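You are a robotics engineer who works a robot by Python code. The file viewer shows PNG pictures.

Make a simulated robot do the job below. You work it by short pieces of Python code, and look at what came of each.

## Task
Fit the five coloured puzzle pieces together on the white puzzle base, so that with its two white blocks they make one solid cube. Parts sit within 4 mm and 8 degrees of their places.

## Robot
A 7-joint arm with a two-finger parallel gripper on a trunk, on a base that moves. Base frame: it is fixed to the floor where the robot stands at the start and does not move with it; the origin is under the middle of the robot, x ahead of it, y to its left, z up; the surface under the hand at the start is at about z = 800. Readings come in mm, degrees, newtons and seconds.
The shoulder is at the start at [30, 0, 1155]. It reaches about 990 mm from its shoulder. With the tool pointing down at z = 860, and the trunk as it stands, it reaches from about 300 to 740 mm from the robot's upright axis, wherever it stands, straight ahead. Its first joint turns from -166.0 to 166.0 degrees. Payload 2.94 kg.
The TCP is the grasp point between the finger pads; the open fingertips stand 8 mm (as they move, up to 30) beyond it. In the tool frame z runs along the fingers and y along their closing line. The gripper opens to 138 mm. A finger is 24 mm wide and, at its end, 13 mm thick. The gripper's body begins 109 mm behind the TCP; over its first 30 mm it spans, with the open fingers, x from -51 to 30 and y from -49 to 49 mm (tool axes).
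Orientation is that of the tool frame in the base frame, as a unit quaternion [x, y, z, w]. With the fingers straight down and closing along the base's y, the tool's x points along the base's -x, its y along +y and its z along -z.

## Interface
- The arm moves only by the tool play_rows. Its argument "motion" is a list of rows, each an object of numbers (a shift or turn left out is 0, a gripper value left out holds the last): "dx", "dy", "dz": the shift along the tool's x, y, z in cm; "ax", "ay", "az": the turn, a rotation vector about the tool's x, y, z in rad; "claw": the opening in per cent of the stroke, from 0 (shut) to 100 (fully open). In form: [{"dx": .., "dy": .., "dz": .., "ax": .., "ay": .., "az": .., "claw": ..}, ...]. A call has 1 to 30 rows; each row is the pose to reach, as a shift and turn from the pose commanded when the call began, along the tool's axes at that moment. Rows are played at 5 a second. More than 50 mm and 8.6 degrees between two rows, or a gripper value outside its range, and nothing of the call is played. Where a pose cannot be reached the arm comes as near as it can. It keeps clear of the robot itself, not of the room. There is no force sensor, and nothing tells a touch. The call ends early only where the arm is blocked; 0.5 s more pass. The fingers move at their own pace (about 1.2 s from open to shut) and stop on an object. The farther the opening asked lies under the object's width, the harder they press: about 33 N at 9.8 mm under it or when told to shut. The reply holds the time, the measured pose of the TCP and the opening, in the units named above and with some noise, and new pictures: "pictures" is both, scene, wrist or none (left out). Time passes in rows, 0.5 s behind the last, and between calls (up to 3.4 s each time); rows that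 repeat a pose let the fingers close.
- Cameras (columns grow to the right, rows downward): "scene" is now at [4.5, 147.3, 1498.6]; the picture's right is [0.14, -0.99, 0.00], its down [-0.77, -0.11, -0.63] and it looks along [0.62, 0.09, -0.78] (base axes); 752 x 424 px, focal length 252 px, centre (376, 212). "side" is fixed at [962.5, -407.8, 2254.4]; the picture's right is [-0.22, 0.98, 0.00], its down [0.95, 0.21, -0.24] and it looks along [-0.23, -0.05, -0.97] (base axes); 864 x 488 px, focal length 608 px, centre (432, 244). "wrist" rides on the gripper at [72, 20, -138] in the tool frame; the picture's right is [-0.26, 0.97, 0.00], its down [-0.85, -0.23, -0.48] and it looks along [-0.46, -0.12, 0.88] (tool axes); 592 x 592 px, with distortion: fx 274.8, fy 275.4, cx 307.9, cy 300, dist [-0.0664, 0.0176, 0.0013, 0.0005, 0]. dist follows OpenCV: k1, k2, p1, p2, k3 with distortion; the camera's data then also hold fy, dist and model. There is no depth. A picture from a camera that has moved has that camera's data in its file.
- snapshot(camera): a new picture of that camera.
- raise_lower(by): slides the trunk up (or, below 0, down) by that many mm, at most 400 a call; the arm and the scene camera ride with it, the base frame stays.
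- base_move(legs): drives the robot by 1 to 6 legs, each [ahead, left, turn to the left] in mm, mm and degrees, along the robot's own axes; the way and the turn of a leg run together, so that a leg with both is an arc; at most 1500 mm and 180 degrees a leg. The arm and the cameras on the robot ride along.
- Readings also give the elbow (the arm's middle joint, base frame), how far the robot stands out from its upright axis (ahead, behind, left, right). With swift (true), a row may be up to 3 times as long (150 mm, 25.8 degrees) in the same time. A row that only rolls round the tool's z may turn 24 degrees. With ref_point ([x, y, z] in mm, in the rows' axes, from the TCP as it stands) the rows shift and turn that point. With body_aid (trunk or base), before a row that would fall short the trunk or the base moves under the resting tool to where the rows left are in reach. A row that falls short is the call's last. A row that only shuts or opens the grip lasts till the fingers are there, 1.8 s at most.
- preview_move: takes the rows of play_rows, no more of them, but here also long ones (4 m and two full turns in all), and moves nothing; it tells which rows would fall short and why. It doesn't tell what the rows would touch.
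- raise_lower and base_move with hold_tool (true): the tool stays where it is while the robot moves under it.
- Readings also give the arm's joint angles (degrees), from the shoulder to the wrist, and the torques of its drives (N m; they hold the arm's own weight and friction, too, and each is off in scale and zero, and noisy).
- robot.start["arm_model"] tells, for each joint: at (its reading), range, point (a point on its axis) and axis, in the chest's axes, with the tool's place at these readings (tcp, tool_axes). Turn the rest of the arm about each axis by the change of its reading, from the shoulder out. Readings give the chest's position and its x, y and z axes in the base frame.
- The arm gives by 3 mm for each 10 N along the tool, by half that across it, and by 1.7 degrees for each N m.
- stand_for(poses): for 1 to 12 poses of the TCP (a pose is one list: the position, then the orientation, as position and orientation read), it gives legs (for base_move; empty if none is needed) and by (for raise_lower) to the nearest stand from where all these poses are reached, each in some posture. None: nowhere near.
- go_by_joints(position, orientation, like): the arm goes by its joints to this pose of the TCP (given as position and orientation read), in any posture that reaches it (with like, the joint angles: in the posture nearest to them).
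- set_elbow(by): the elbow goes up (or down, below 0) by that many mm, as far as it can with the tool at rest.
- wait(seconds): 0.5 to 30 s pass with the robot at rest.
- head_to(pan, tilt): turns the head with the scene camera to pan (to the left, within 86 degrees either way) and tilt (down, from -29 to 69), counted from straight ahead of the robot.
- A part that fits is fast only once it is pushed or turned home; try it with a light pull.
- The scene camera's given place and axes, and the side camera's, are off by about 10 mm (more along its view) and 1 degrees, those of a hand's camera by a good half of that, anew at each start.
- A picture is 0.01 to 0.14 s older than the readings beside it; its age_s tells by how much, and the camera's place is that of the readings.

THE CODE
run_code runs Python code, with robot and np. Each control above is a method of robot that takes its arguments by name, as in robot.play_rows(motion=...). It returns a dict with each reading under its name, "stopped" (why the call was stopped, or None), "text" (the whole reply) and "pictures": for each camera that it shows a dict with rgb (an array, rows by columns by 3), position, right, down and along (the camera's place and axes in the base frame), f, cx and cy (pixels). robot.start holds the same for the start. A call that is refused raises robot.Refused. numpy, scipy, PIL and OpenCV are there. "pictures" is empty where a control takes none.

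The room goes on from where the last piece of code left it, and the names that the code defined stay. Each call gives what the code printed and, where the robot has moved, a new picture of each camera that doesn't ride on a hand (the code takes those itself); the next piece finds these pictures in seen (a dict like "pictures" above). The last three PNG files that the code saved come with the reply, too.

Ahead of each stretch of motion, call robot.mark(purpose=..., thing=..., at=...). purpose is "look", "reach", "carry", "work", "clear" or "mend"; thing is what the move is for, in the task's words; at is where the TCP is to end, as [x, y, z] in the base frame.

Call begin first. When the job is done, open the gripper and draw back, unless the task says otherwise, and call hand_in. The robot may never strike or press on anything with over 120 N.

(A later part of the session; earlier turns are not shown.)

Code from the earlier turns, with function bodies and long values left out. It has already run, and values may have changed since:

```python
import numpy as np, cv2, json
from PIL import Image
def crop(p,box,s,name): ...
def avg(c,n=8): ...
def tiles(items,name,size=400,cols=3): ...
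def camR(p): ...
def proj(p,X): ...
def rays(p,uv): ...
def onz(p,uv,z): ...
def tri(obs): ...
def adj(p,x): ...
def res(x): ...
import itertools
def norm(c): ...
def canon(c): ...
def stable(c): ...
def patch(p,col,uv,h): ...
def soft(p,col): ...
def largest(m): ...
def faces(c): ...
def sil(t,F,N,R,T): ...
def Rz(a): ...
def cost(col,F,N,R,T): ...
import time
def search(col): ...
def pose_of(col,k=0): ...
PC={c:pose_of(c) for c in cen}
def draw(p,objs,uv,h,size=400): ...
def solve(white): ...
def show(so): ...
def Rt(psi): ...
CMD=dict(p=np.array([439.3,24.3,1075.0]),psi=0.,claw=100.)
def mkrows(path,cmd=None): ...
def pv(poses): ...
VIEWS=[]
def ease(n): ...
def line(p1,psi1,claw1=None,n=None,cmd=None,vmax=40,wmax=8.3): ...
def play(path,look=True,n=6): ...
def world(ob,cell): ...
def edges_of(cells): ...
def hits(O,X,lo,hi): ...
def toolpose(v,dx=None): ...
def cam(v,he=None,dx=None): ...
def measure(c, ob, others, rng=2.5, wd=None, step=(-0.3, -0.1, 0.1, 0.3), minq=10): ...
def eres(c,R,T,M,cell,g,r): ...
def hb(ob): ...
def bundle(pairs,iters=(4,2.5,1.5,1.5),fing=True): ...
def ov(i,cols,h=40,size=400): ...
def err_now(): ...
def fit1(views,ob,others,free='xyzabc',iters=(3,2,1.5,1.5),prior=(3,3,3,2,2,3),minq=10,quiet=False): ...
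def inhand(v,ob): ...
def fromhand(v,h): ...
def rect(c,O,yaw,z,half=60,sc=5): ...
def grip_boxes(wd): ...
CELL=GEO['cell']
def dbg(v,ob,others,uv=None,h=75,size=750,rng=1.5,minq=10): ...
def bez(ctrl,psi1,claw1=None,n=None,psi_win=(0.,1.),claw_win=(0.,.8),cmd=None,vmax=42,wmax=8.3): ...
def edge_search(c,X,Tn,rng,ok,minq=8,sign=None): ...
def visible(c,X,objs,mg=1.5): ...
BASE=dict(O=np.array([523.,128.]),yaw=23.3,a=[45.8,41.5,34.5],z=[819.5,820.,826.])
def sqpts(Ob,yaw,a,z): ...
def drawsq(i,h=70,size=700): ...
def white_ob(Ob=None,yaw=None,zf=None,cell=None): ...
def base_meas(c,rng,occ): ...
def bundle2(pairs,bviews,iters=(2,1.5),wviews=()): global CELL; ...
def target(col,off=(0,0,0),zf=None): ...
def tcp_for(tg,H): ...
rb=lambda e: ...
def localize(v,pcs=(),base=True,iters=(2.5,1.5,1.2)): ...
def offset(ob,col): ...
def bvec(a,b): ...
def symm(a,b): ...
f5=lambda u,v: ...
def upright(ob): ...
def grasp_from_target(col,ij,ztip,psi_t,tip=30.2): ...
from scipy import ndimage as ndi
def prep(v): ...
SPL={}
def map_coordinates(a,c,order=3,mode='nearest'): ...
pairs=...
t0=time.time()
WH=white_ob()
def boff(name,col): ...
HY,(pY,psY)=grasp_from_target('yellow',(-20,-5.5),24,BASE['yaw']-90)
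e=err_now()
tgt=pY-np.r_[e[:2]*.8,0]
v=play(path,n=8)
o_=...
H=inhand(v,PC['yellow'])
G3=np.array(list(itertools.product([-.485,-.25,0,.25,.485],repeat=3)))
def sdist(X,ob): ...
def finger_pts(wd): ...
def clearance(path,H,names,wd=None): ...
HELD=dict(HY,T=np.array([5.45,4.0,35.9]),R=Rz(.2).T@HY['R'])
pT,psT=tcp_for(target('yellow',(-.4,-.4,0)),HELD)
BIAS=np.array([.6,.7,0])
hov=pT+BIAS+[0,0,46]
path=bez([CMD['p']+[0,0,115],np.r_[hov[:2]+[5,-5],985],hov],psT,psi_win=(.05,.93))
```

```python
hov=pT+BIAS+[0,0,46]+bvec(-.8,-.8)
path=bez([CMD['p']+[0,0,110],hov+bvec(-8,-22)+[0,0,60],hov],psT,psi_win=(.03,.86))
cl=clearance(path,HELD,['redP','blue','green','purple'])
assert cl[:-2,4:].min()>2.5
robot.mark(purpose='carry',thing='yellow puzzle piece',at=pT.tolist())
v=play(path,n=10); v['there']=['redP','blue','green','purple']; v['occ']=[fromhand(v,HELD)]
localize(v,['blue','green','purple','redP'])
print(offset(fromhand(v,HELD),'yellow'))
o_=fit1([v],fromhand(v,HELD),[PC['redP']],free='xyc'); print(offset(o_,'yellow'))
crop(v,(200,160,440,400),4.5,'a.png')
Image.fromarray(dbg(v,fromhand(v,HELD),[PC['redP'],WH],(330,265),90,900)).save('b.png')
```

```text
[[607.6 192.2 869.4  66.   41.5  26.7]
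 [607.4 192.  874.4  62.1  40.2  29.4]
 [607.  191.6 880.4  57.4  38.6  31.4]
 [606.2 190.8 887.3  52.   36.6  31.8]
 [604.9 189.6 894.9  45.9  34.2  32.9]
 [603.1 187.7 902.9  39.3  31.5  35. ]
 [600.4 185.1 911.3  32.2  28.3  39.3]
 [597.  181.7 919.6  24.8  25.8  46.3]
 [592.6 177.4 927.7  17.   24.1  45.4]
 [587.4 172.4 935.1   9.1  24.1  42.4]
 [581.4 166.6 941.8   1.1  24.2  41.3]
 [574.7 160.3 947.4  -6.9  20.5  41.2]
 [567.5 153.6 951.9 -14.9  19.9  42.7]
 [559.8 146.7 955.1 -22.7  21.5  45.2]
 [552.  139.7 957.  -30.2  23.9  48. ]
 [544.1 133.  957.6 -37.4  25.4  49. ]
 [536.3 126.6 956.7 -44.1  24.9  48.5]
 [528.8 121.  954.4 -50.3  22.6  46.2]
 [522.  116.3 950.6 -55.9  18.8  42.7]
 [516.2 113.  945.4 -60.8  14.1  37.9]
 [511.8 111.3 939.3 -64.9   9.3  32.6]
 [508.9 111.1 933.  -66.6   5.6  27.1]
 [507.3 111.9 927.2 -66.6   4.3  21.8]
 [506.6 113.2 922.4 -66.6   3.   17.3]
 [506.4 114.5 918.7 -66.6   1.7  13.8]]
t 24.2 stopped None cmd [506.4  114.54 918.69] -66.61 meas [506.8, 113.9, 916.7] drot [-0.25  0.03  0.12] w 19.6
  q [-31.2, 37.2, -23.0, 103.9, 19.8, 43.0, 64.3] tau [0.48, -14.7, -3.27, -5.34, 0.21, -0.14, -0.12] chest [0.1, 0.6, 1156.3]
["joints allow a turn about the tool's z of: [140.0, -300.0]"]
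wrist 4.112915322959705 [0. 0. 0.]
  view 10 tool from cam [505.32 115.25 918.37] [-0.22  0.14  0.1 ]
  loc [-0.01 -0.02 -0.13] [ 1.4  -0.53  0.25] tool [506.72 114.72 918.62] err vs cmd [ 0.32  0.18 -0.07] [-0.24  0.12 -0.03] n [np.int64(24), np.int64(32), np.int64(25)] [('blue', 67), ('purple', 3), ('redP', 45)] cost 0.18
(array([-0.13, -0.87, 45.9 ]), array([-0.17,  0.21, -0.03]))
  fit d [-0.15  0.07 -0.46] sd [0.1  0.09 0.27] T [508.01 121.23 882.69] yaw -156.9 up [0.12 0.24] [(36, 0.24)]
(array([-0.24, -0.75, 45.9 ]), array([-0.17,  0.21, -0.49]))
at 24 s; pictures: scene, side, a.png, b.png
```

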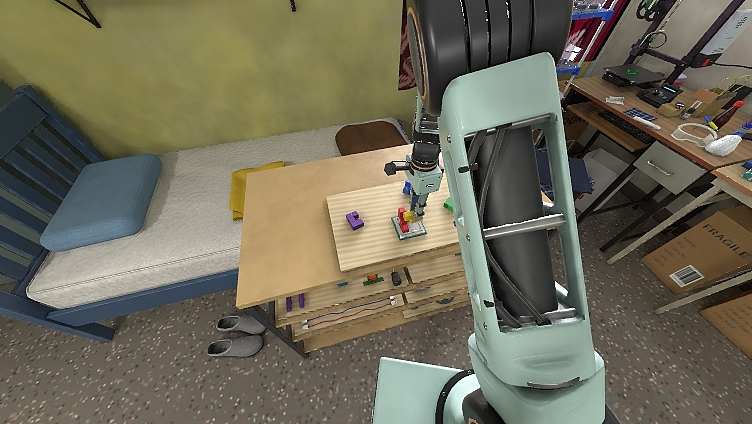

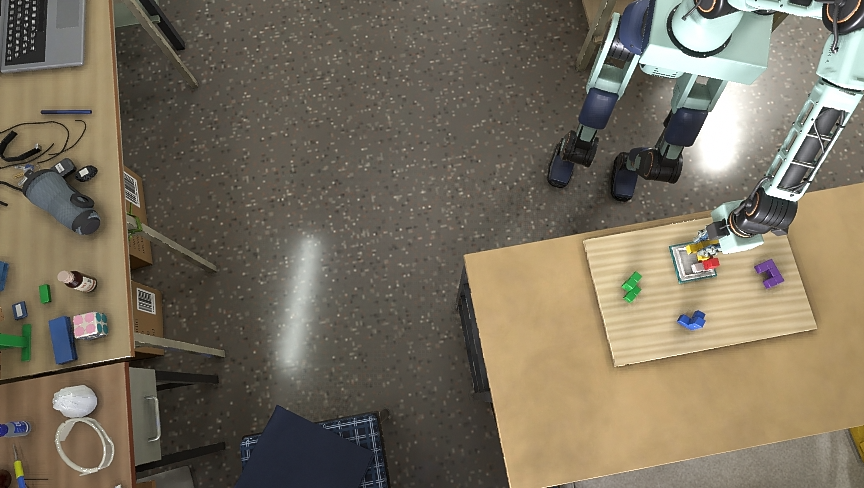

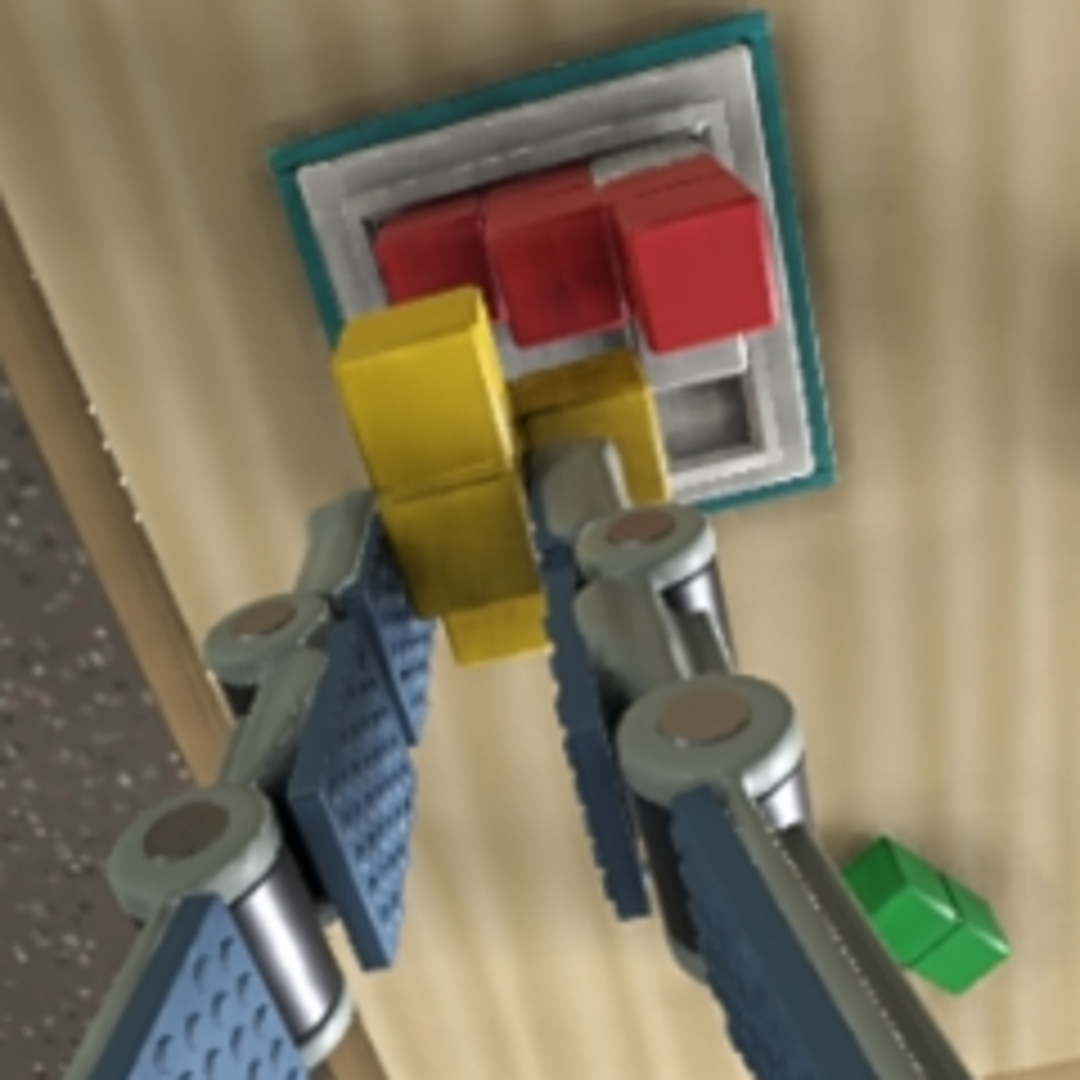

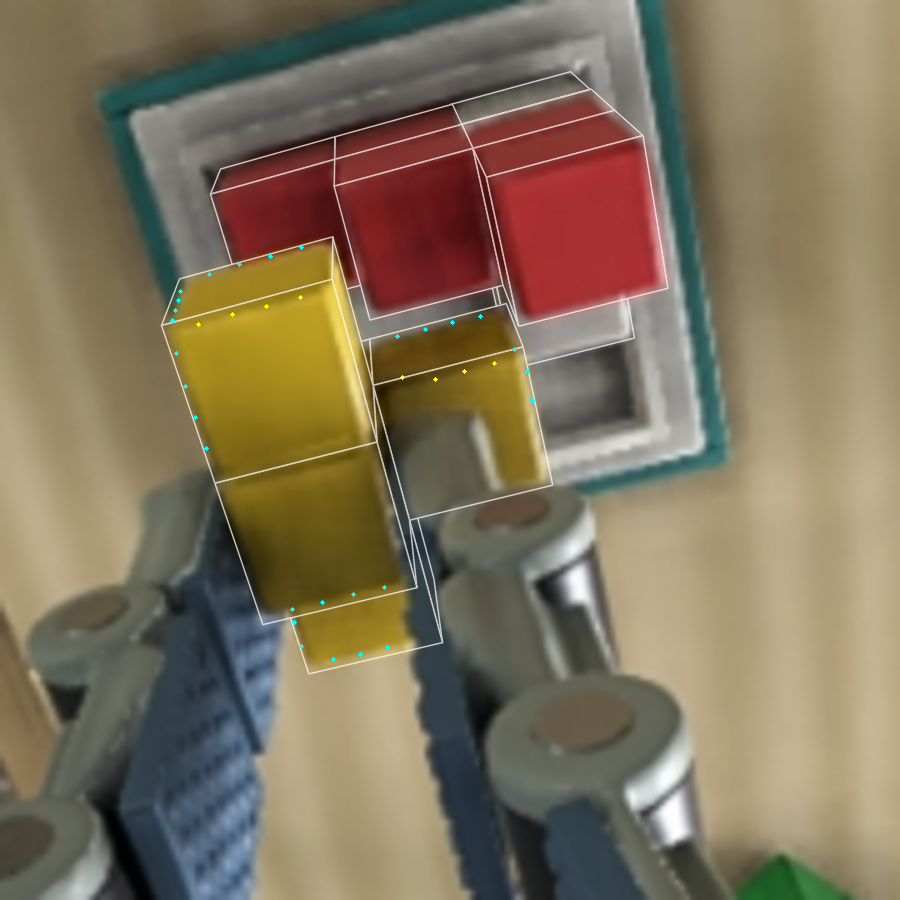

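```python
p0=CMD['p'].copy()
path=[(p0+bvec(a,b)+[0,0,-dz],CMD['psi']+.3,6) for a,b,dz in [(-.2,.1,3),(-.2,.2,8),(-.2,.2,16),(-.2,.3,24),(-.1,.4,32),(0,.5,39),(0,.5,44),(0,.5,47)]]
v=play(path,n=10); v['there']=['redP','blue','green','purple']; v['occ']=[fromhand(v,HELD)]
localize(v,['blue','green','purple','redP'])
print(offset(fromhand(v,HELD),'yellow'))
o_=fit1([v],fromhand(v,HELD),[PC['redP']],free='xyc'); print(offset(o_,'yellow'))
crop(v,(200,160,440,400),4.5,'a.png')
```

```text
t 26.1 stopped None cmd [506.2  115.   871.69] -66.31 meas [506.5, 113.7, 872.5] drot [ 0.    0.   -0.11] w 19.6
  q [-29.4, 42.1, -20.4, 104.2, 22.2, 37.8, 62.5] tau [0.53, -13.44, -2.81, -4.5, 0.28, -0.44, -0.08] chest [-0.3, 0.4, 1156.4]
["joints allow a turn about the tool's z of: [140.0, -300.0]"]
wrist 4.265219681579015 [0. 0. 0.]
  view 11 tool from cam [505.39 114.4  871.36] [-0.13  0.04 -0.17]
  loc [ 0.01 -0.09 -0.09] [0.72 1.21 1.15] tool [506.11 115.61 872.51] err vs cmd [-0.09  0.61  0.82] [-0.12 -0.05 -0.26] n [np.int64(20), np.int64(33), np.int64(19)] [('blue', 54), ('redP', 40)] cost 0.19
(array([-0.21,  0.22, -0.19]), array([-0.13,  0.  ,  0.04]))
  fit d [-0.14  0.15 -0.21] sd [0.1  0.12 0.29] T [507.5  122.27 836.6 ] yaw -156.58 up [-0.05  0.12] [(21, 0.1)]
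(array([-0.28,  0.41, -0.19]), array([-0.13,  0.  , -0.17]))
at 26 s; pictures: scene, side, a.png
```

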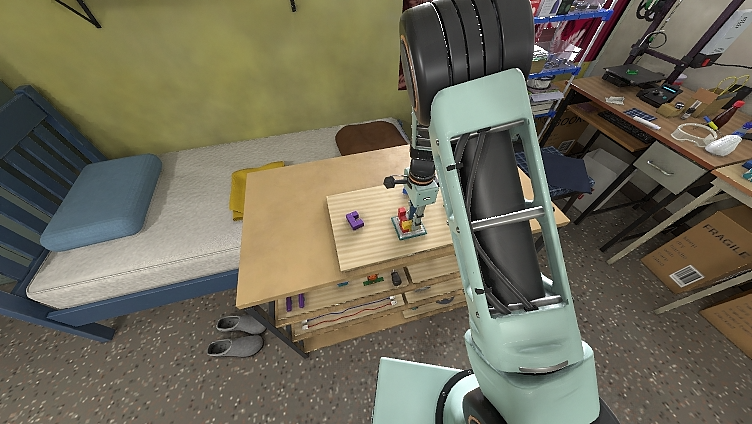

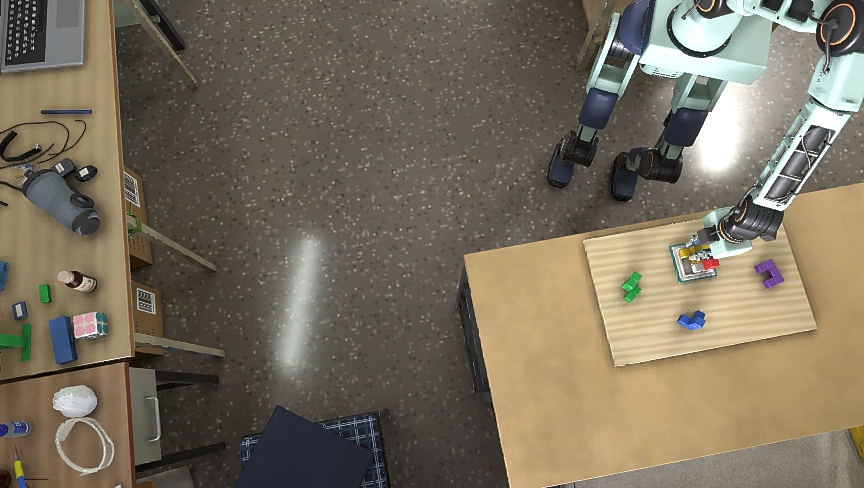

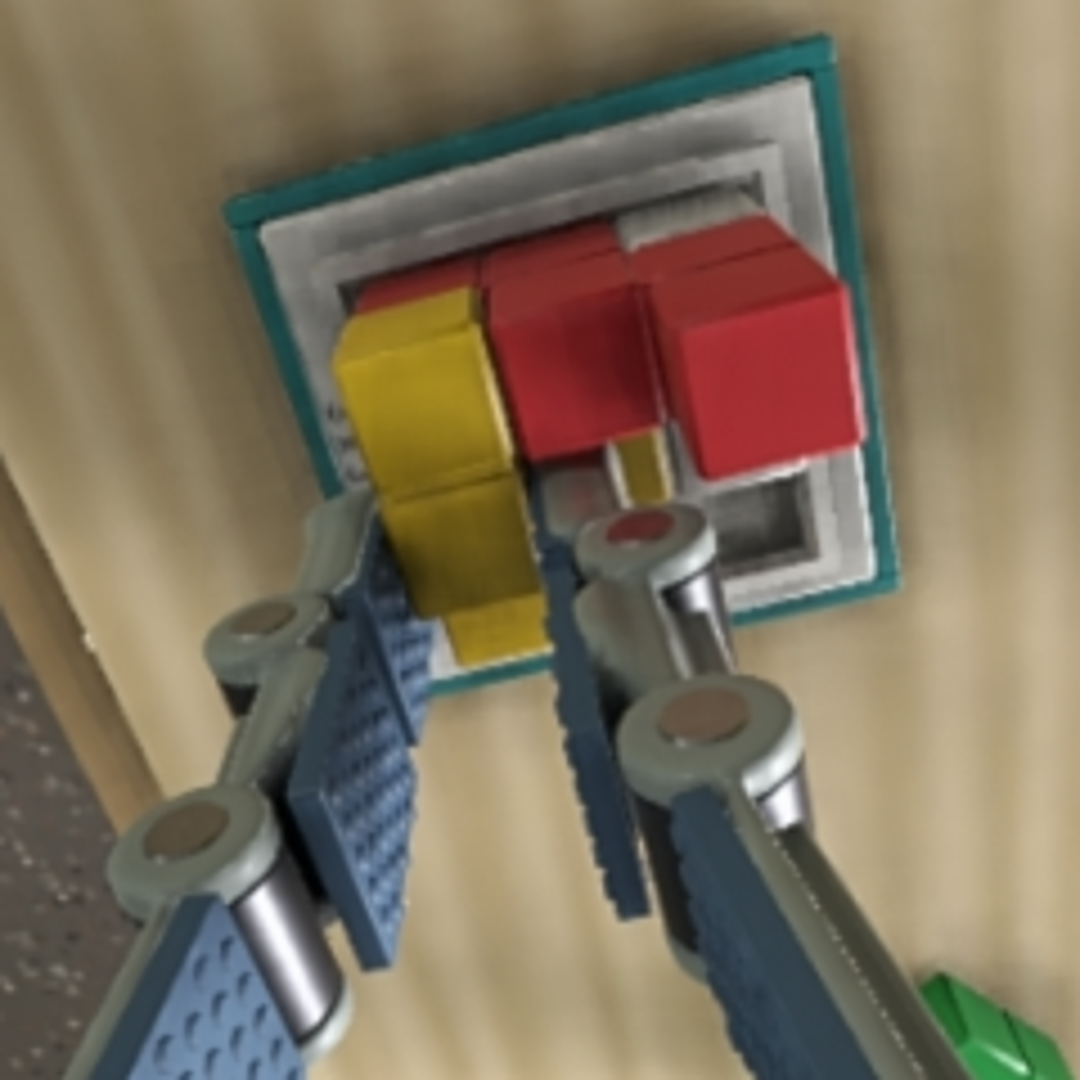

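```python
PC['yellowP']=upright(dict(target('yellow'),lvl=0))
HB,(pB,psB)=grasp_from_target('blue',(20,-20),27,BASE['yaw']-90); print(HB,pB,psB)
p0=CMD['p'].copy(); ps=CMD['psi']
robot.mark(purpose='clear',thing='yellow puzzle piece',at=(p0+[0,0,45]).tolist())
path=[(p0+[0,0,.8],ps,16),(p0+[0,0,1],ps,22),(p0+[0,0,8],ps,22),(p0+[0,0,25],ps,22),(p0+[0,0,45],ps,24)]
v=play(path); v['there']=['redP','yellowP','blue','green','purple']
crop(v,(200,160,440,400),4,'b.png')
robot.mark(purpose='reach',thing='blue puzzle piece',at=pB.tolist())
path=bez([CMD['p']+[20,0,22],np.r_[pB[:2]-[20,0],945],np.r_[pB[:2]+BIAS[:2],915]],psB,claw1=32)
cl=clearance(path,None,v['there']); assert cl[:,5].min()>5
v=play(path,n=8); v['there']=['redP','yellowP','blue','green','purple']
crop(v,(150,20,490,360),3.4,'a.png')
```

```text
{'cells': array([[1, 1, 0],
       [1, 1, 1],
       [1, 1, 2],
       [1, 0, 0],
       [0, 1, 1]]), 'R': array([[-1.,  0.,  0.],
       [ 0.,  1.,  0.],
       [ 0.,  0., -1.]]), 'T': array([ 4.09, -4.09, 31.34])} [677.09 142.19 868.47] -17.75505175841218
t 28.0 stopped None cmd [506.2  115.   916.69] -66.31 meas [506.7, 113.6, 915.6] drot [-0.06 -0.1  -0.18] w 32.9
  q [-31.0, 37.1, -22.6, 104.2, 19.9, 42.6, 64.2] tau [0.39, -13.68, -3.23, -5.85, 0.14, 0.05, -0.04] chest [-0.0, 0.5, 1156.3]
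["joints allow a turn about the tool's z of: [140.0, -300.0]"]
wrist 3.3401851467459154 [0. 0. 0.]
  view 12 tool from cam [504.39 114.57 917.2 ] [-0.09  0.12 -0.18]
[[517.8 116.1 923.9 -62.2   inf  12.4]
 [538.1 119.2 929.8 -56.4   inf  19.5]
 [564.  123.7 933.8 -49.5   inf  26.8]
 [592.6 128.8 935.4 -42.    inf  39.4]
 [621.3 134.  934.4 -34.5   inf  40.3]
 [647.2 138.6 930.5 -27.6   inf  31.6]
 [667.2 141.8 923.6 -21.8   inf  26. ]
 [677.7 142.9 915.  -17.8   inf  19.7]]
t 30.1 stopped None cmd [677.69 142.89 915.  ] -17.76 meas [676.9, 142.2, 912.8] drot [0.02 0.11 0.38] w 45.9
  q [-17.4, 61.3, -11.5, 53.7, 11.1, 66.0, 24.8] tau [-0.35, -19.55, -2.02, -7.26, 0.24, -0.11, -0.05] chest [-0.1, 0.4, 1156.2]
["joints allow a turn about the tool's z of: [160.0, -220.0]"]
wrist 2.5231825046307166 [0. 0. 0.]
  view 13 tool from cam [677.16 142.56 914.93] [0.13 0.07 0.22]
at 30 s; pictures: scene, side, b.png, a.png
```

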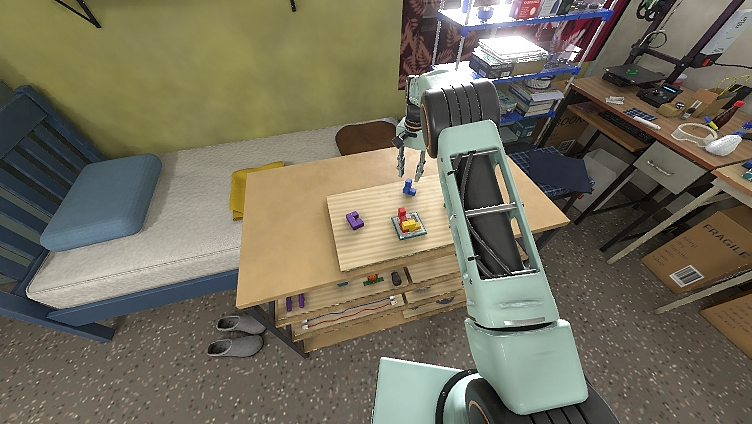

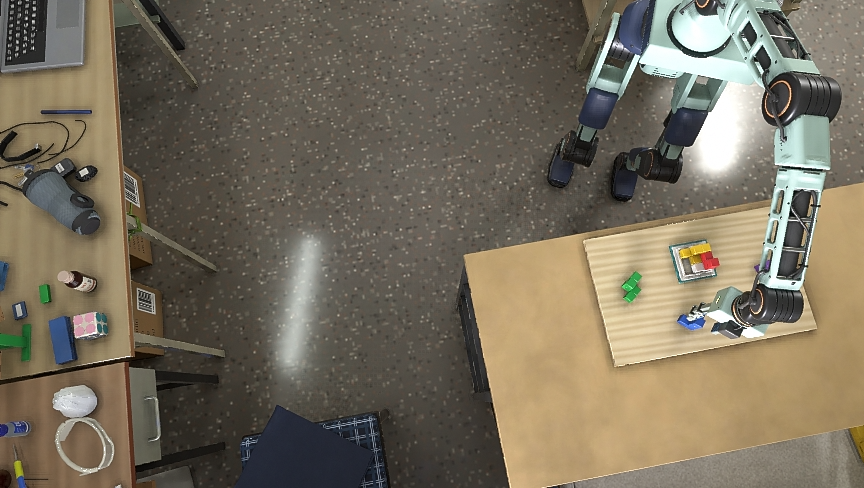

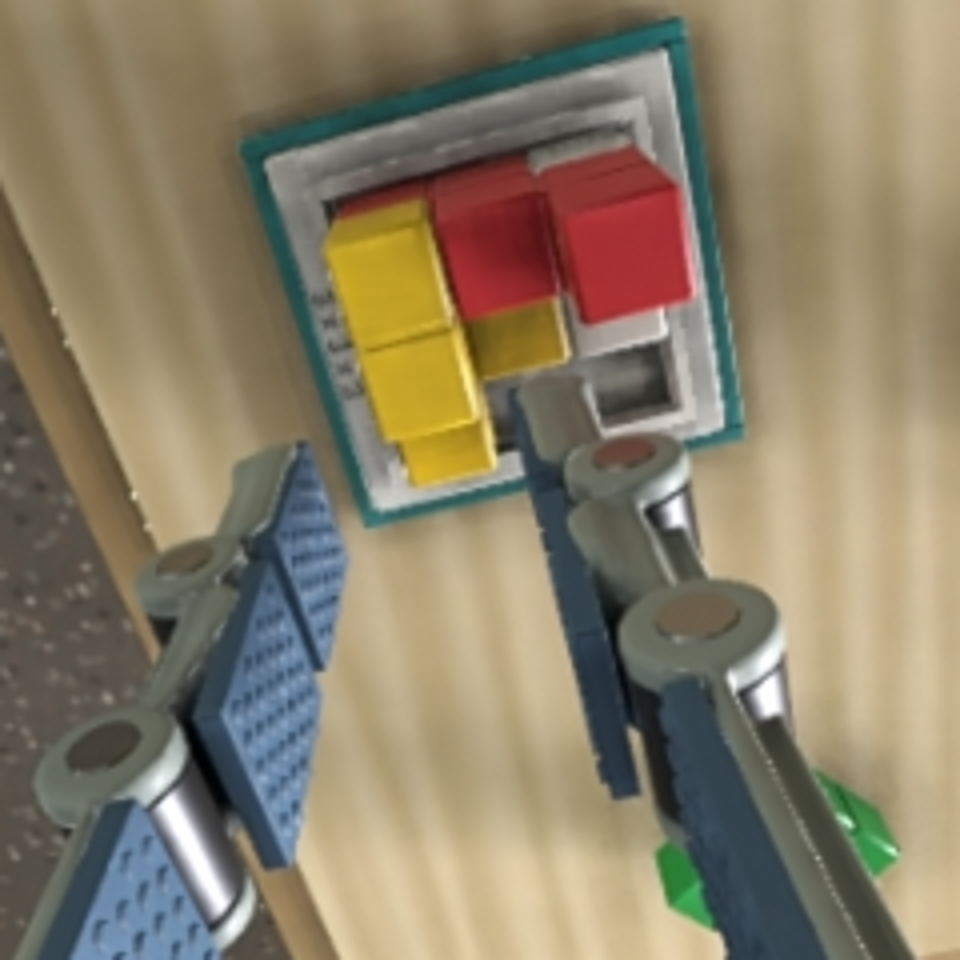

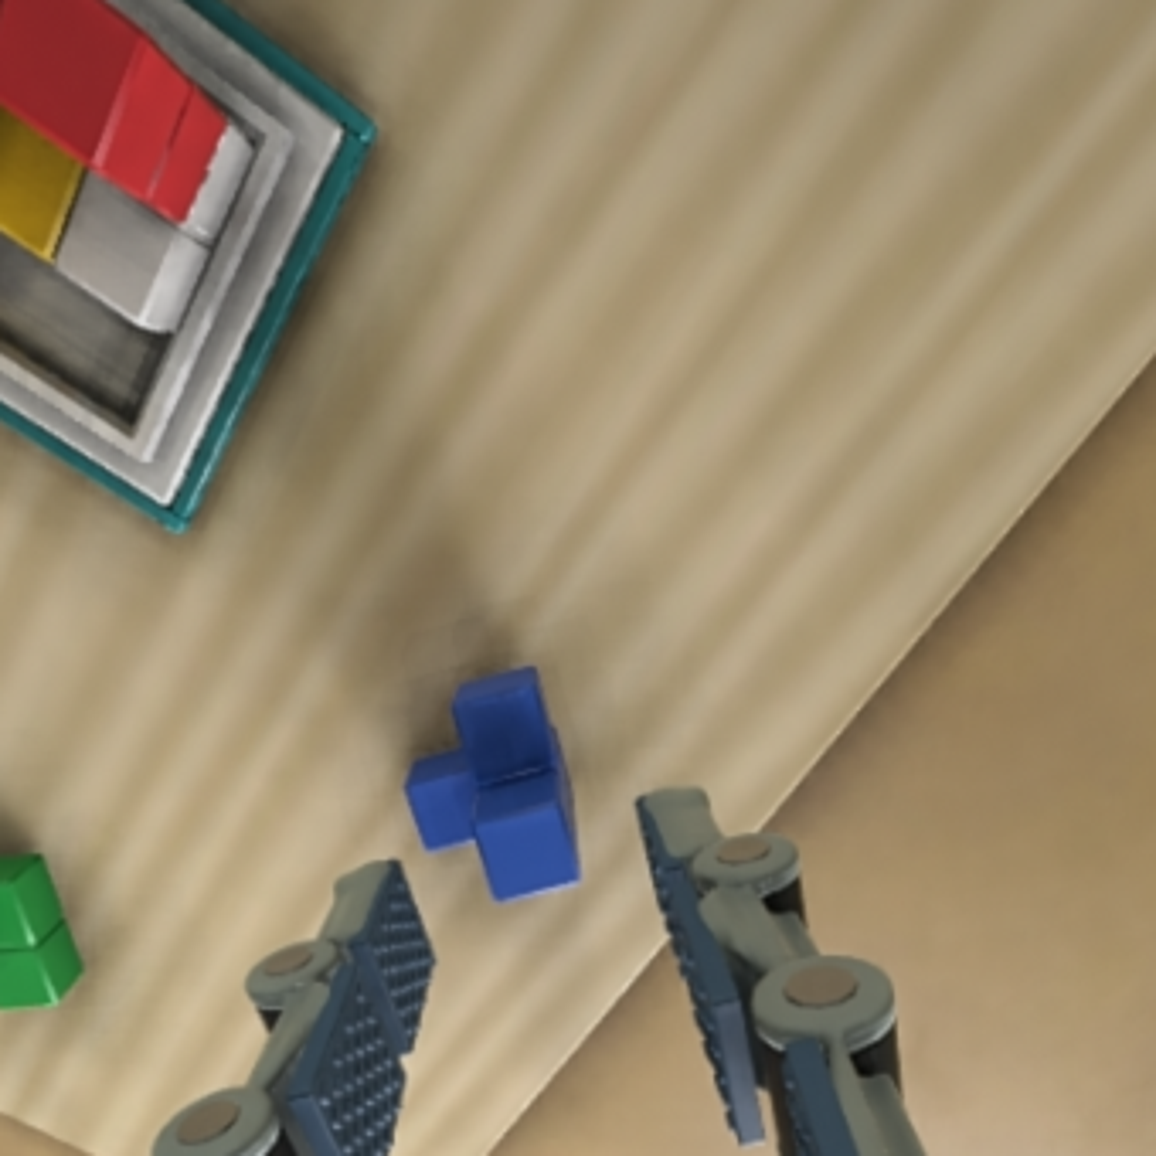

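```python
localize(VIEWS[12],['blue','redP','yellowP']); localize(VIEWS[13],['blue','green','redP','yellowP'])
pairs+=[(10,'blue'),(10,'redP'),(12,'blue'),(12,'redP'),(12,'yellowP'),(13,'blue'),(13,'green'),(13,'redP'),(13,'yellowP')]
BV=[0,1,2,4,5,6,7,8,10,12,13]; WV=[0,4,7,8,12,13]
t0=time.time(); bundle2(pairs,BV,iters=(1.5,),wviews=WV); print(time.time()-t0)
WH=white_ob(); boff('redP','red'); boff('yellowP','yellow')
v=VIEWS[13]
o_=fit1([v],PC['blue'],[],free='xyc')
Image.fromarray(np.hstack([dbg(v,PC['blue'],[],None,50,600),dbg(VIEWS[12],PC['yellowP'],[WH,PC['redP']],(325,235),70,600)])).save('a.png')
```

```text
loc [ 0.03 -0.1  -0.07] [ 1.87  1.02 -0.61] tool [506.25 115.6  916.59] err vs cmd [ 0.06  0.59 -0.1 ] [-0.06  0.01 -0.25] n [np.int64(39), np.int64(46), np.int64(22)] [('blue', 66), ('redP', 35), ('yellowP', 28)] cost 0.2
  loc [-0.06 -0.03  0.08] [-0.11  0.58  0.41] tool [677.05 143.14 915.34] err vs cmd [-0.64  0.25  0.34] [0.07 0.04 0.3 ] n [np.int64(25), np.int64(42), np.int64(35)] [('blue', 47), ('green', 87), ('redP', 31), ('yellowP', 43)] cost 0.15
he [ 0.66 -0.24  0.12] [2.   1.05 1.  ] sd [0.04 0.05 0.07] [0.21 0.21 1.01]
cell g r Z0 tips [ 19.91   0.25   1.23 811.36   7.96  28.87  11.45] [0.03 0.03 0.11 1.04 0.96 1.15 0.15]
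base [521.99 128.48  23.49  46.37  42.04  35.07 816.08 818.1  824.88 819.25] [0.19 0.19 0.08 0.08 0.06 0.05 1.06 1.04 1.04 1.04]
 view 0 [-0.01  0.06 -0.01] [-0.68 -0.01 -0.46]
 view 1 [ 0.02  0.02 -0.09] [-0.63  0.27  0.5 ]
 view 2 [0.03 0.03 0.05] [-0.08  0.33  0.25]
 view 3 [-0.   -0.01  0.02] [-0.21 -0.68 -0.53]
 view 4 [-0.07 -0.02 -0.05] [-0.25 -0.58  1.  ]
 view 5 [ 0.03  0.02 -0.06] [-0.74  0.53 -0.58]
 view 6 [-0.01  0.01  0.1 ] [ 0.75  0.18 -0.92]
 view 7 [0.   0.01 0.04] [ 0.21 -0.4  -0.21]
 view 8 [ 0.06 -0.06  0.08] [-0.24  0.2   0.96]
 view 10 [ 0.    0.01 -0.08] [ 0.88 -0.81  0.18]
 view 12 [ 0.06 -0.06 -0.02] [ 1.32  0.79 -0.59]
 view 13 [-0.02 -0.01  0.08] [-0.31  0.18  0.39]
  blue [671.69 139.61 837.  ] -17.88 [(0, 42, 0.17), (1, 78, 0.32), (2, 89, 0.21), (8, 69, 0.31), (10, 69, 0.14), (12, 70, 0.14), (13, 48, 0.3)]
  green [621.5   -9.9  829.04] -27.66 [(0, 48, 0.25), (1, 55, 0.24), (2, 28, 0.13), (3, 46, 0.11), (4, 64, 0.24), (5, 62, 0.16), (6, 68, 0.24), (7, 57, 0.23), (8, 42, 0.26), (13, 90, 0.2)]
  purple [512.82 308.69 821.07] 36.64 [(0, 92, 0.16), (1, 64, 0.12), (4, 90, 0.25), (5, 90, 0.26), (6, 90, 0.27), (7, 93, 0.27), (8, 77, 0.24)]
  red [700.25  -0.31 837.  ] 31.86 [(0, 77, 0.13), (1, 46, 0.25), (2, 52, 0.25)]
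  redP [518.02 148.28 845.13] 23.29 [(7, 44, 0.57), (8, 23, 0.14), (10, 47, 0.2), (12, 38, 0.16), (13, 36, 0.22)]
  yellow [600.88 187.85 829.04] -23.09 [(2, 72, 0.19), (4, 8, 0.14), (6, 39, 0.38), (7, 64, 0.35), (8, 42, 0.35)]
  yellowP [507.54 122.35 837.17] 23.49 [(12, 30, 0.41), (13, 49, 0.13)]
23.267536640167236
redP offset [ 0.27 -0.18  0.  ] -0.2
yellowP offset [0.23 0.14 0.  ] -0.0
  fit d [-0.06  0.03  0.  ] sd [0.1  0.11 0.35] T [671.63 139.63 837.  ] yaw -17.88 up [0. 0.] [(49, 0.36)]
at 30 s; pictures: a.png
```

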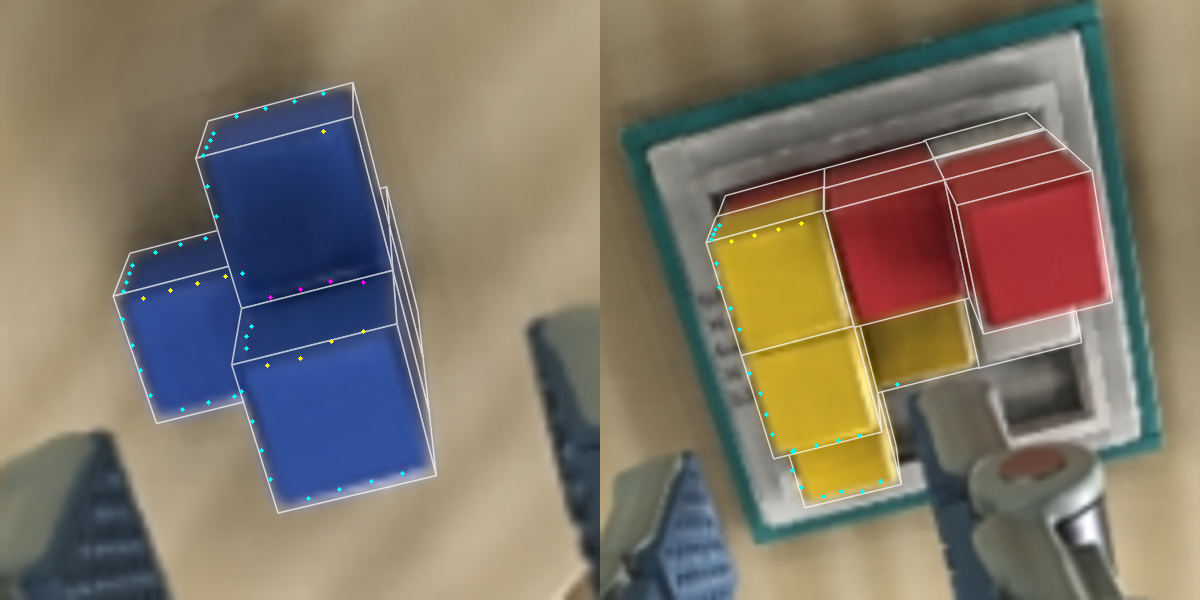

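```python
HB,(pB,psB)=grasp_from_target('blue',(20,-20),27,BASE['yaw']-90)
e=err_now(); print(pB,psB,e)
tgt=pB-np.r_[e[:2]*.8,0]
robot.mark(purpose='reach',thing='blue puzzle piece',at=pB.tolist())
path=line(tgt,psB-.15,claw1=25,n=5); path+=[(tgt,path[-1][1],6)]
v=play(path,n=8); v['there']=['redP','yellowP','green','purple']; v['occ']=[fromhand(v,HB)]
localize(v,['green','redP','yellowP'])
for fr in ('xyzabc','xyc'):
    o_=fit1([v],PC['blue'],[],free=fr); H=inhand(v,o_); print(H['T'],H['R'].ravel())
H=inhand(v,PC['blue']); print('unmoved',H['T'],H['R'].ravel(),'plan',HB['T'])
Image.fromarray(np.hstack([dbg(v,PC['blue'],[],(305,285),60,700),np.array(Image.fromarray(v['rgb']).crop((245,225,365,345)).resize((700,700),Image.BICUBIC))])).save('a.png')
```

```text
[676.81 142.23 868.32] -17.880816156821766 [-0.84 -0.14  0.32]
t 32.0 stopped None cmd [677.48 142.35 868.32] -18.03 meas [677.0, 141.4, 866.8] drot [0.13 0.1  0.09] w 19.8
  q [-17.2, 65.3, -11.0, 53.8, 11.5, 62.0, 25.1] tau [0.14, -19.74, -2.25, -7.27, 0.13, -0.1, -0.08] chest [-0.0, 0.5, 1156.2]
["joints allow a turn about the tool's z of: [160.0, -220.0]"]
wrist 6.741796770964712 [0. 0. 0.]
  view 14 tool from cam [676.7  142.98 869.56] [-0.    0.32 -0.01]
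  loc [ 0.01 -0.01  0.08] [ 0.1  -0.26 -1.3 ] tool [676.8  142.72 868.26] err vs cmd [-0.68  0.37 -0.06] [0.01 0.3  0.07] n [np.int64(20), np.int64(35), np.int64(32)] [('green', 82), ('redP', 16), ('yellowP', 30)] cost 0.11
  fit d [ 0.46  0.43 -1.64 -0.24  1.14  0.85] sd [0.26 0.31 0.91 0.38 0.46 0.37] T [672.14 140.04 835.36] yaw -17.04 up [1.14 0.25] [(37, 0.21)]
[ 3.44 -3.93 32.92] [-1.    0.02 -0.01  0.02  1.    0.01  0.01  0.01 -1.  ]
  fit d [-0.04  0.98  0.38] sd [0.09 0.13 0.33] T [671.64 140.58 837.  ] yaw -17.5 up [0. 0.] [(35, 0.25)]
[ 4.09 -3.57 31.29] [-1.    0.01  0.01  0.01  1.   -0.   -0.01 -0.   -1.  ]
unmoved [ 3.75 -4.49 31.29] [-1.    0.    0.01  0.    1.   -0.   -0.01 -0.   -1.  ] plan [ 4.07 -4.07 31.32]
at 32 s; pictures: scene, side, a.png
```

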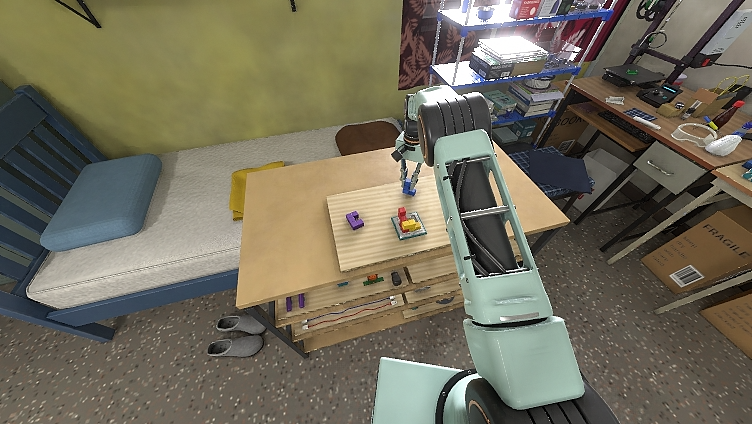

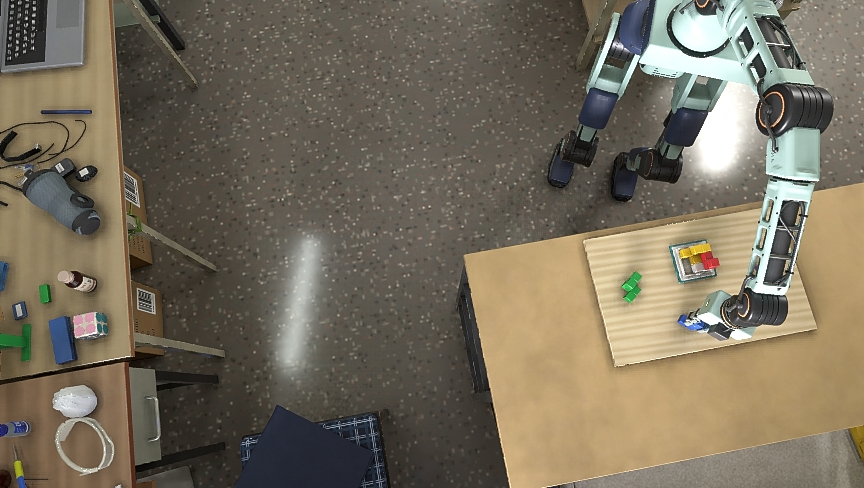

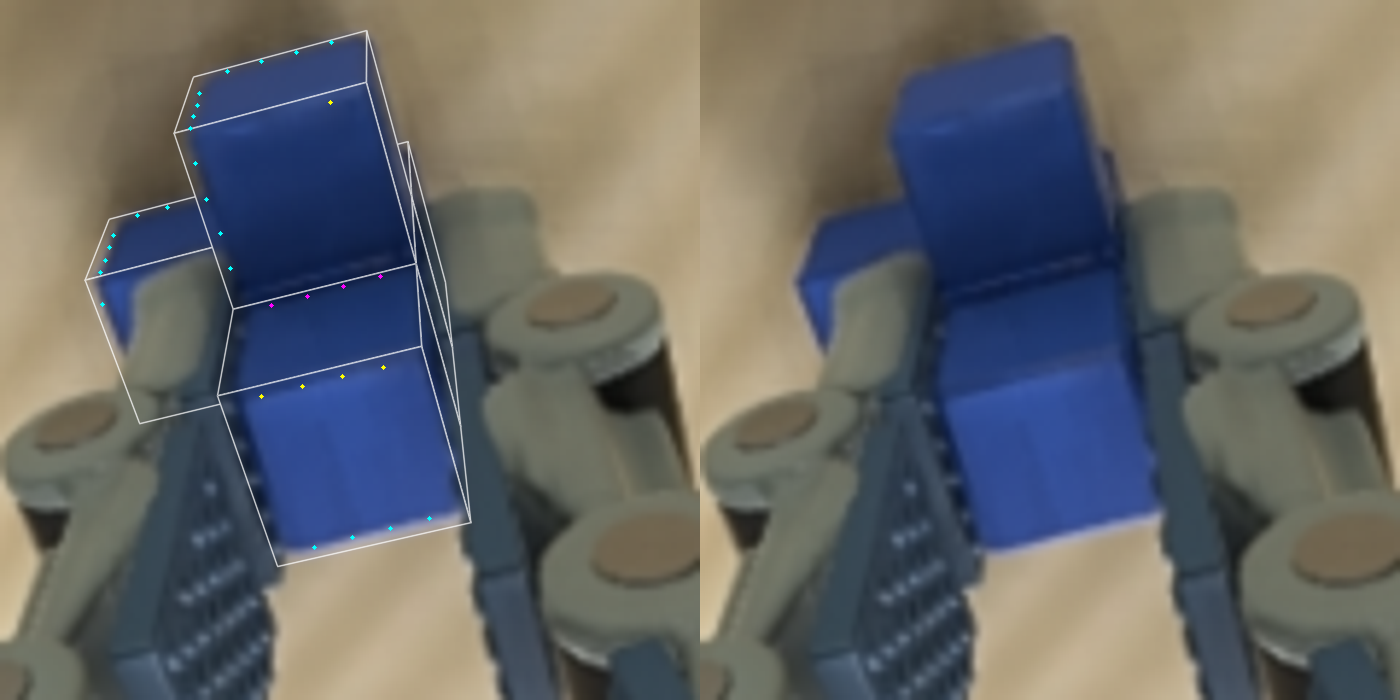

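```python
HELD=dict(HB,T=np.array([3.95,-3.85,31.3]),R=Rz(-.2)@HB['R'])
pT,psT=tcp_for(target('blue'),HELD); print(pT,psT)
BIAS=np.array([.3,.2,0])
hov=pT+BIAS+[0,0,27]+bvec(1,-1.6)
path=bez([CMD['p']+[0,0,60],hov+bvec(22,-32)+[0,0,28],hov],psT,psi_win=(.05,.8),n=14)
cl=clearance(path,HELD,['redP','yellowP','green','purple'])
assert cl[:-2,4:].min()>3
robot.mark(purpose='carry',thing='blue puzzle piece',at=pT.tolist())
v=play(path,n=10); v['there']=['redP','yellowP','green','purple']; v['occ']=[fromhand(v,HELD)]
localize(v,['green','redP','yellowP'])
print(offset(fromhand(v,HELD),'blue'))
o_=fit1([v],fromhand(v,HELD),[PC['redP']],free='xyc'); print(offset(o_,'blue'))
crop(v,(170,150,410,390),4.5,'a.png')
Image.fromarray(dbg(v,fromhand(v,HELD),[PC['redP'],PC['yellowP'],WH],(280,255),90,900)).save('b.png')
```

```text
[548.05 118.12 876.43] -66.70963111389166
[[677.1 142.2 874.4 -18.8  93.8 105.8]
 [675.4 141.4 882.9 -22.1  92.5 103.8]
 [671.  139.4 892.6 -26.4  89.7 100.2]
 [663.4 136.  901.9 -31.4  85.1  94.6]
 [652.8 131.7 909.7 -36.9  77.8  87.4]
 [640.1 126.9 915.3 -42.7  66.2  77.3]
 [626.2 122.1 918.8 -48.4  54.9  65.9]
 [611.8 117.9 920.4 -53.9  43.6  55.3]
 [597.4 114.6 920.1 -58.9  32.4  46.4]
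 [583.9 112.5 918.2 -63.   22.5  39.6]
 [571.8 111.9 915.  -66.2  15.5  33.6]
 [561.8 112.9 911.  -66.7  10.5  28.2]
 [554.4 115.  906.8 -66.7   5.7  21.8]
 [549.9 117.3 903.4 -66.7   1.8  16.9]]
t 35.3 stopped None cmd [549.9  117.25 903.43] -66.71 meas [551.5, 115.6, 902.2] drot [0.03 0.25 0.12] w 19.8
  q [-27.6, 43.8, -21.2, 93.9, 20.3, 46.5, 64.2] tau [-0.13, -15.99, -3.53, -5.51, 0.13, -0.1, -0.09] chest [0.1, 0.5, 1156.2]
["joints allow a turn about the tool's z of: [130.0, -290.0]"]
wrist 3.4030307481799915 [0. 0. 0.]
  view 15 tool from cam [549.56 117.06 902.37] [0.07 0.25 0.21]
  loc [-0.01 -0.08 -0.04] [ 0.46 -0.21  0.16] tool [550.02 116.86 902.53] err vs cmd [ 0.12 -0.39 -0.9 ] [0.06 0.17 0.18] n [np.int64(18), np.int64(34), np.int64(28)] [('green', 27), ('redP', 8), ('yellowP', 24)] cost 0.17
(array([ 1.22, -1.89, 26.12]), array([0.12, 0.13, 0.18]))
  fit d [0.27 0.32 0.85] sd [0.08 0.15 0.38] T [545.09 119.3  871.25] yaw -65.49 up [ 0.17 -0.05] [(32, 0.27)]
(array([ 1.59, -1.7 , 26.12]), array([0.12, 0.14, 1.02]))
at 35 s; pictures: scene, side, a.png, b.png
```

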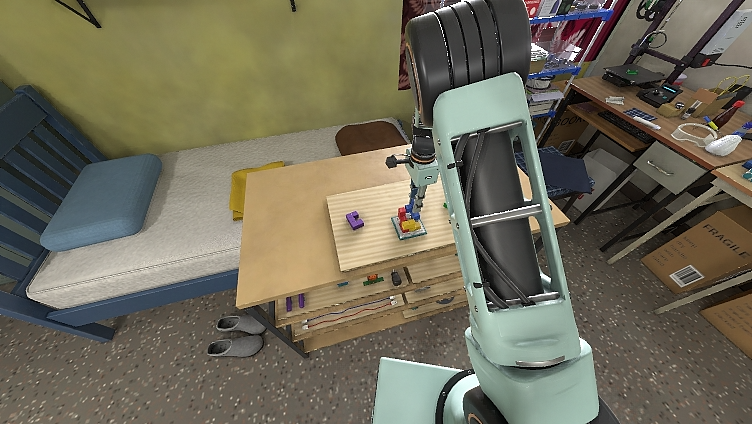

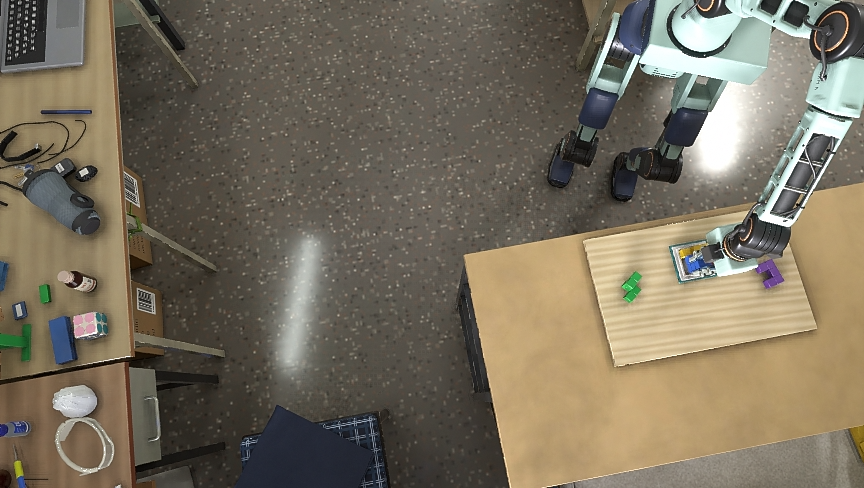

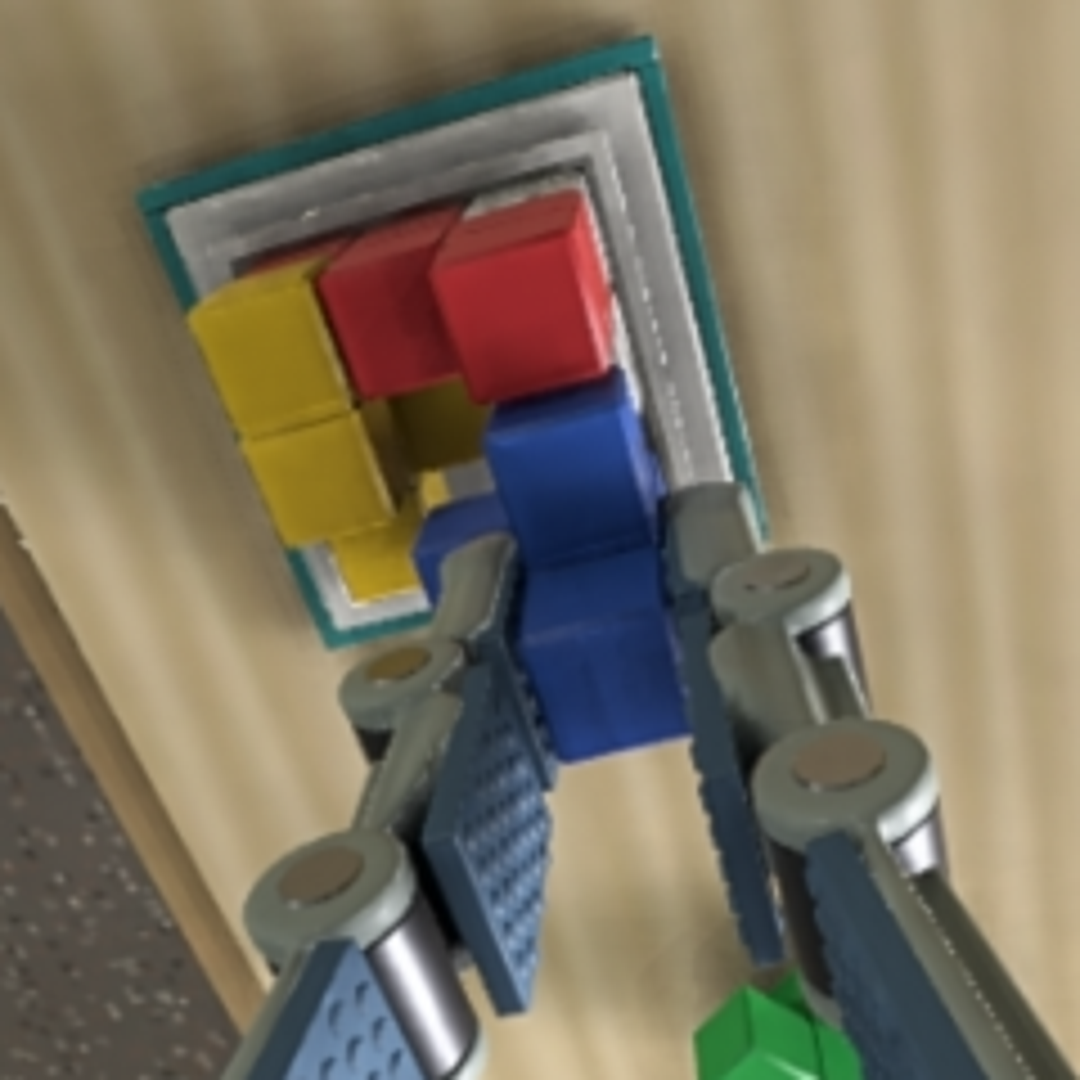

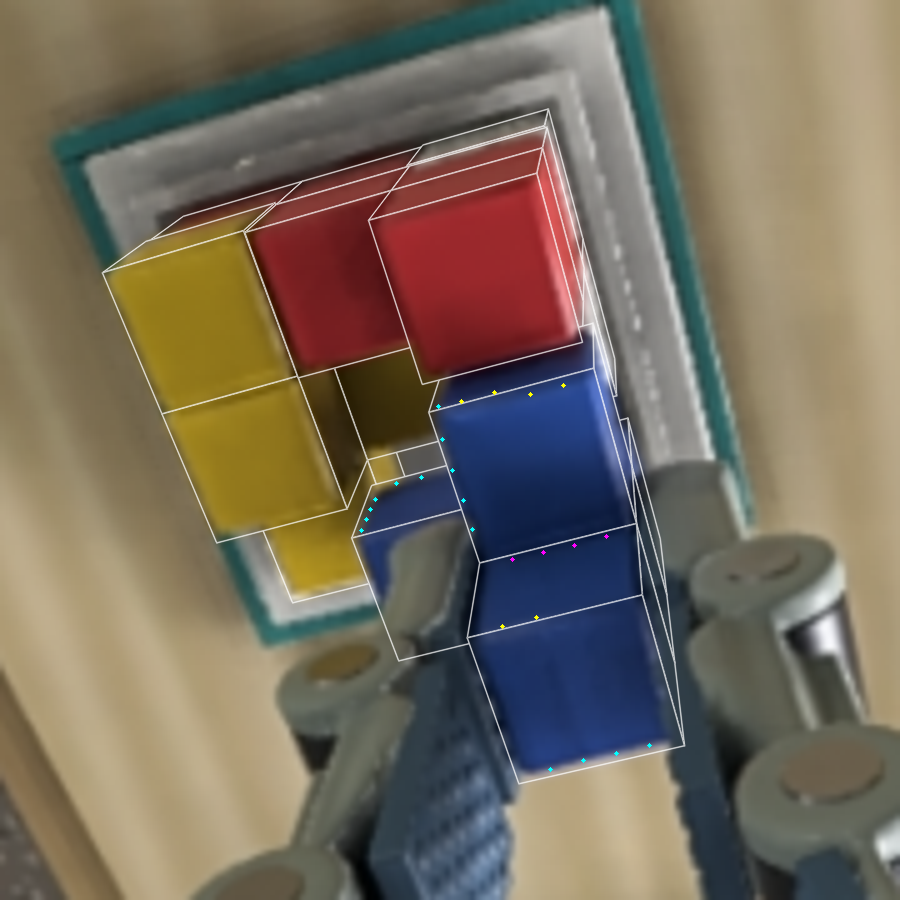

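```python
p0=CMD['p'].copy()
path=[(p0+bvec(a,b)+[0,0,-dz],CMD['psi']-.2,6) for a,b,dz in [(-.4,.5,2.5),(-.7,.8,7),(-.9,1.0,13),(-1.1,1.2,19),(-1.1,1.3,24),(-1.1,1.3,27.8)]]
v=play(path,n=10); v['there']=['redP','yellowP','green','purple']; v['occ']=[fromhand(v,HELD)]
localize(v,['green','redP','yellowP'])
print(offset(fromhand(v,HELD),'blue'))
o_=fit1([v],fromhand(v,HELD),[PC['redP'],PC['yellowP']],free='xyc'); print(offset(o_,'blue'))
crop(v,(170,150,410,390),4.5,'a.png')
```

```text
t 36.9 stopped None cmd [548.38 118.   875.63] -66.91 meas [547.1, 117.6, 874.9] drot [ 0.1  -0.06  0.01] w 19.8
  q [-28.1, 46.4, -21.4, 94.6, 22.8, 43.4, 62.7] tau [0.83, -14.95, -3.17, -4.55, 0.21, -0.34, -0.13] chest [-0.3, 0.4, 1156.1]
["joints allow a turn about the tool's z of: [130.0, -290.0]"]
wrist 4.357120670810764 [0. 0. 0.]
  view 16 tool from cam [547.31 119.34 876.47] [0.25 0.02 0.02]
  loc [ 0.01 -0.05  0.01] [ 0.27 -1.27 -0.42] tool [547.57 118.07 876.05] err vs cmd [-0.8   0.07  0.42] [ 0.27 -0.03  0.03] n [np.int64(15), np.int64(29), np.int64(26)] [('green', 23), ('redP', 19), ('yellowP', 19)] cost 0.2
(array([-0.37,  0.29, -0.37]), array([ 0.24, -0.13, -0.17]))
  fit d [0.38 0.27 1.78] sd [0.11 0.16 0.87] T [542.88 120.6  844.76] yaw -64.9 up [-0.02 -0.27] [(19, 0.28)]
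(array([ 0.08,  0.38, -0.37]), array([ 0.24, -0.13,  1.61]))
at 37 s; pictures: scene, side, a.png
```

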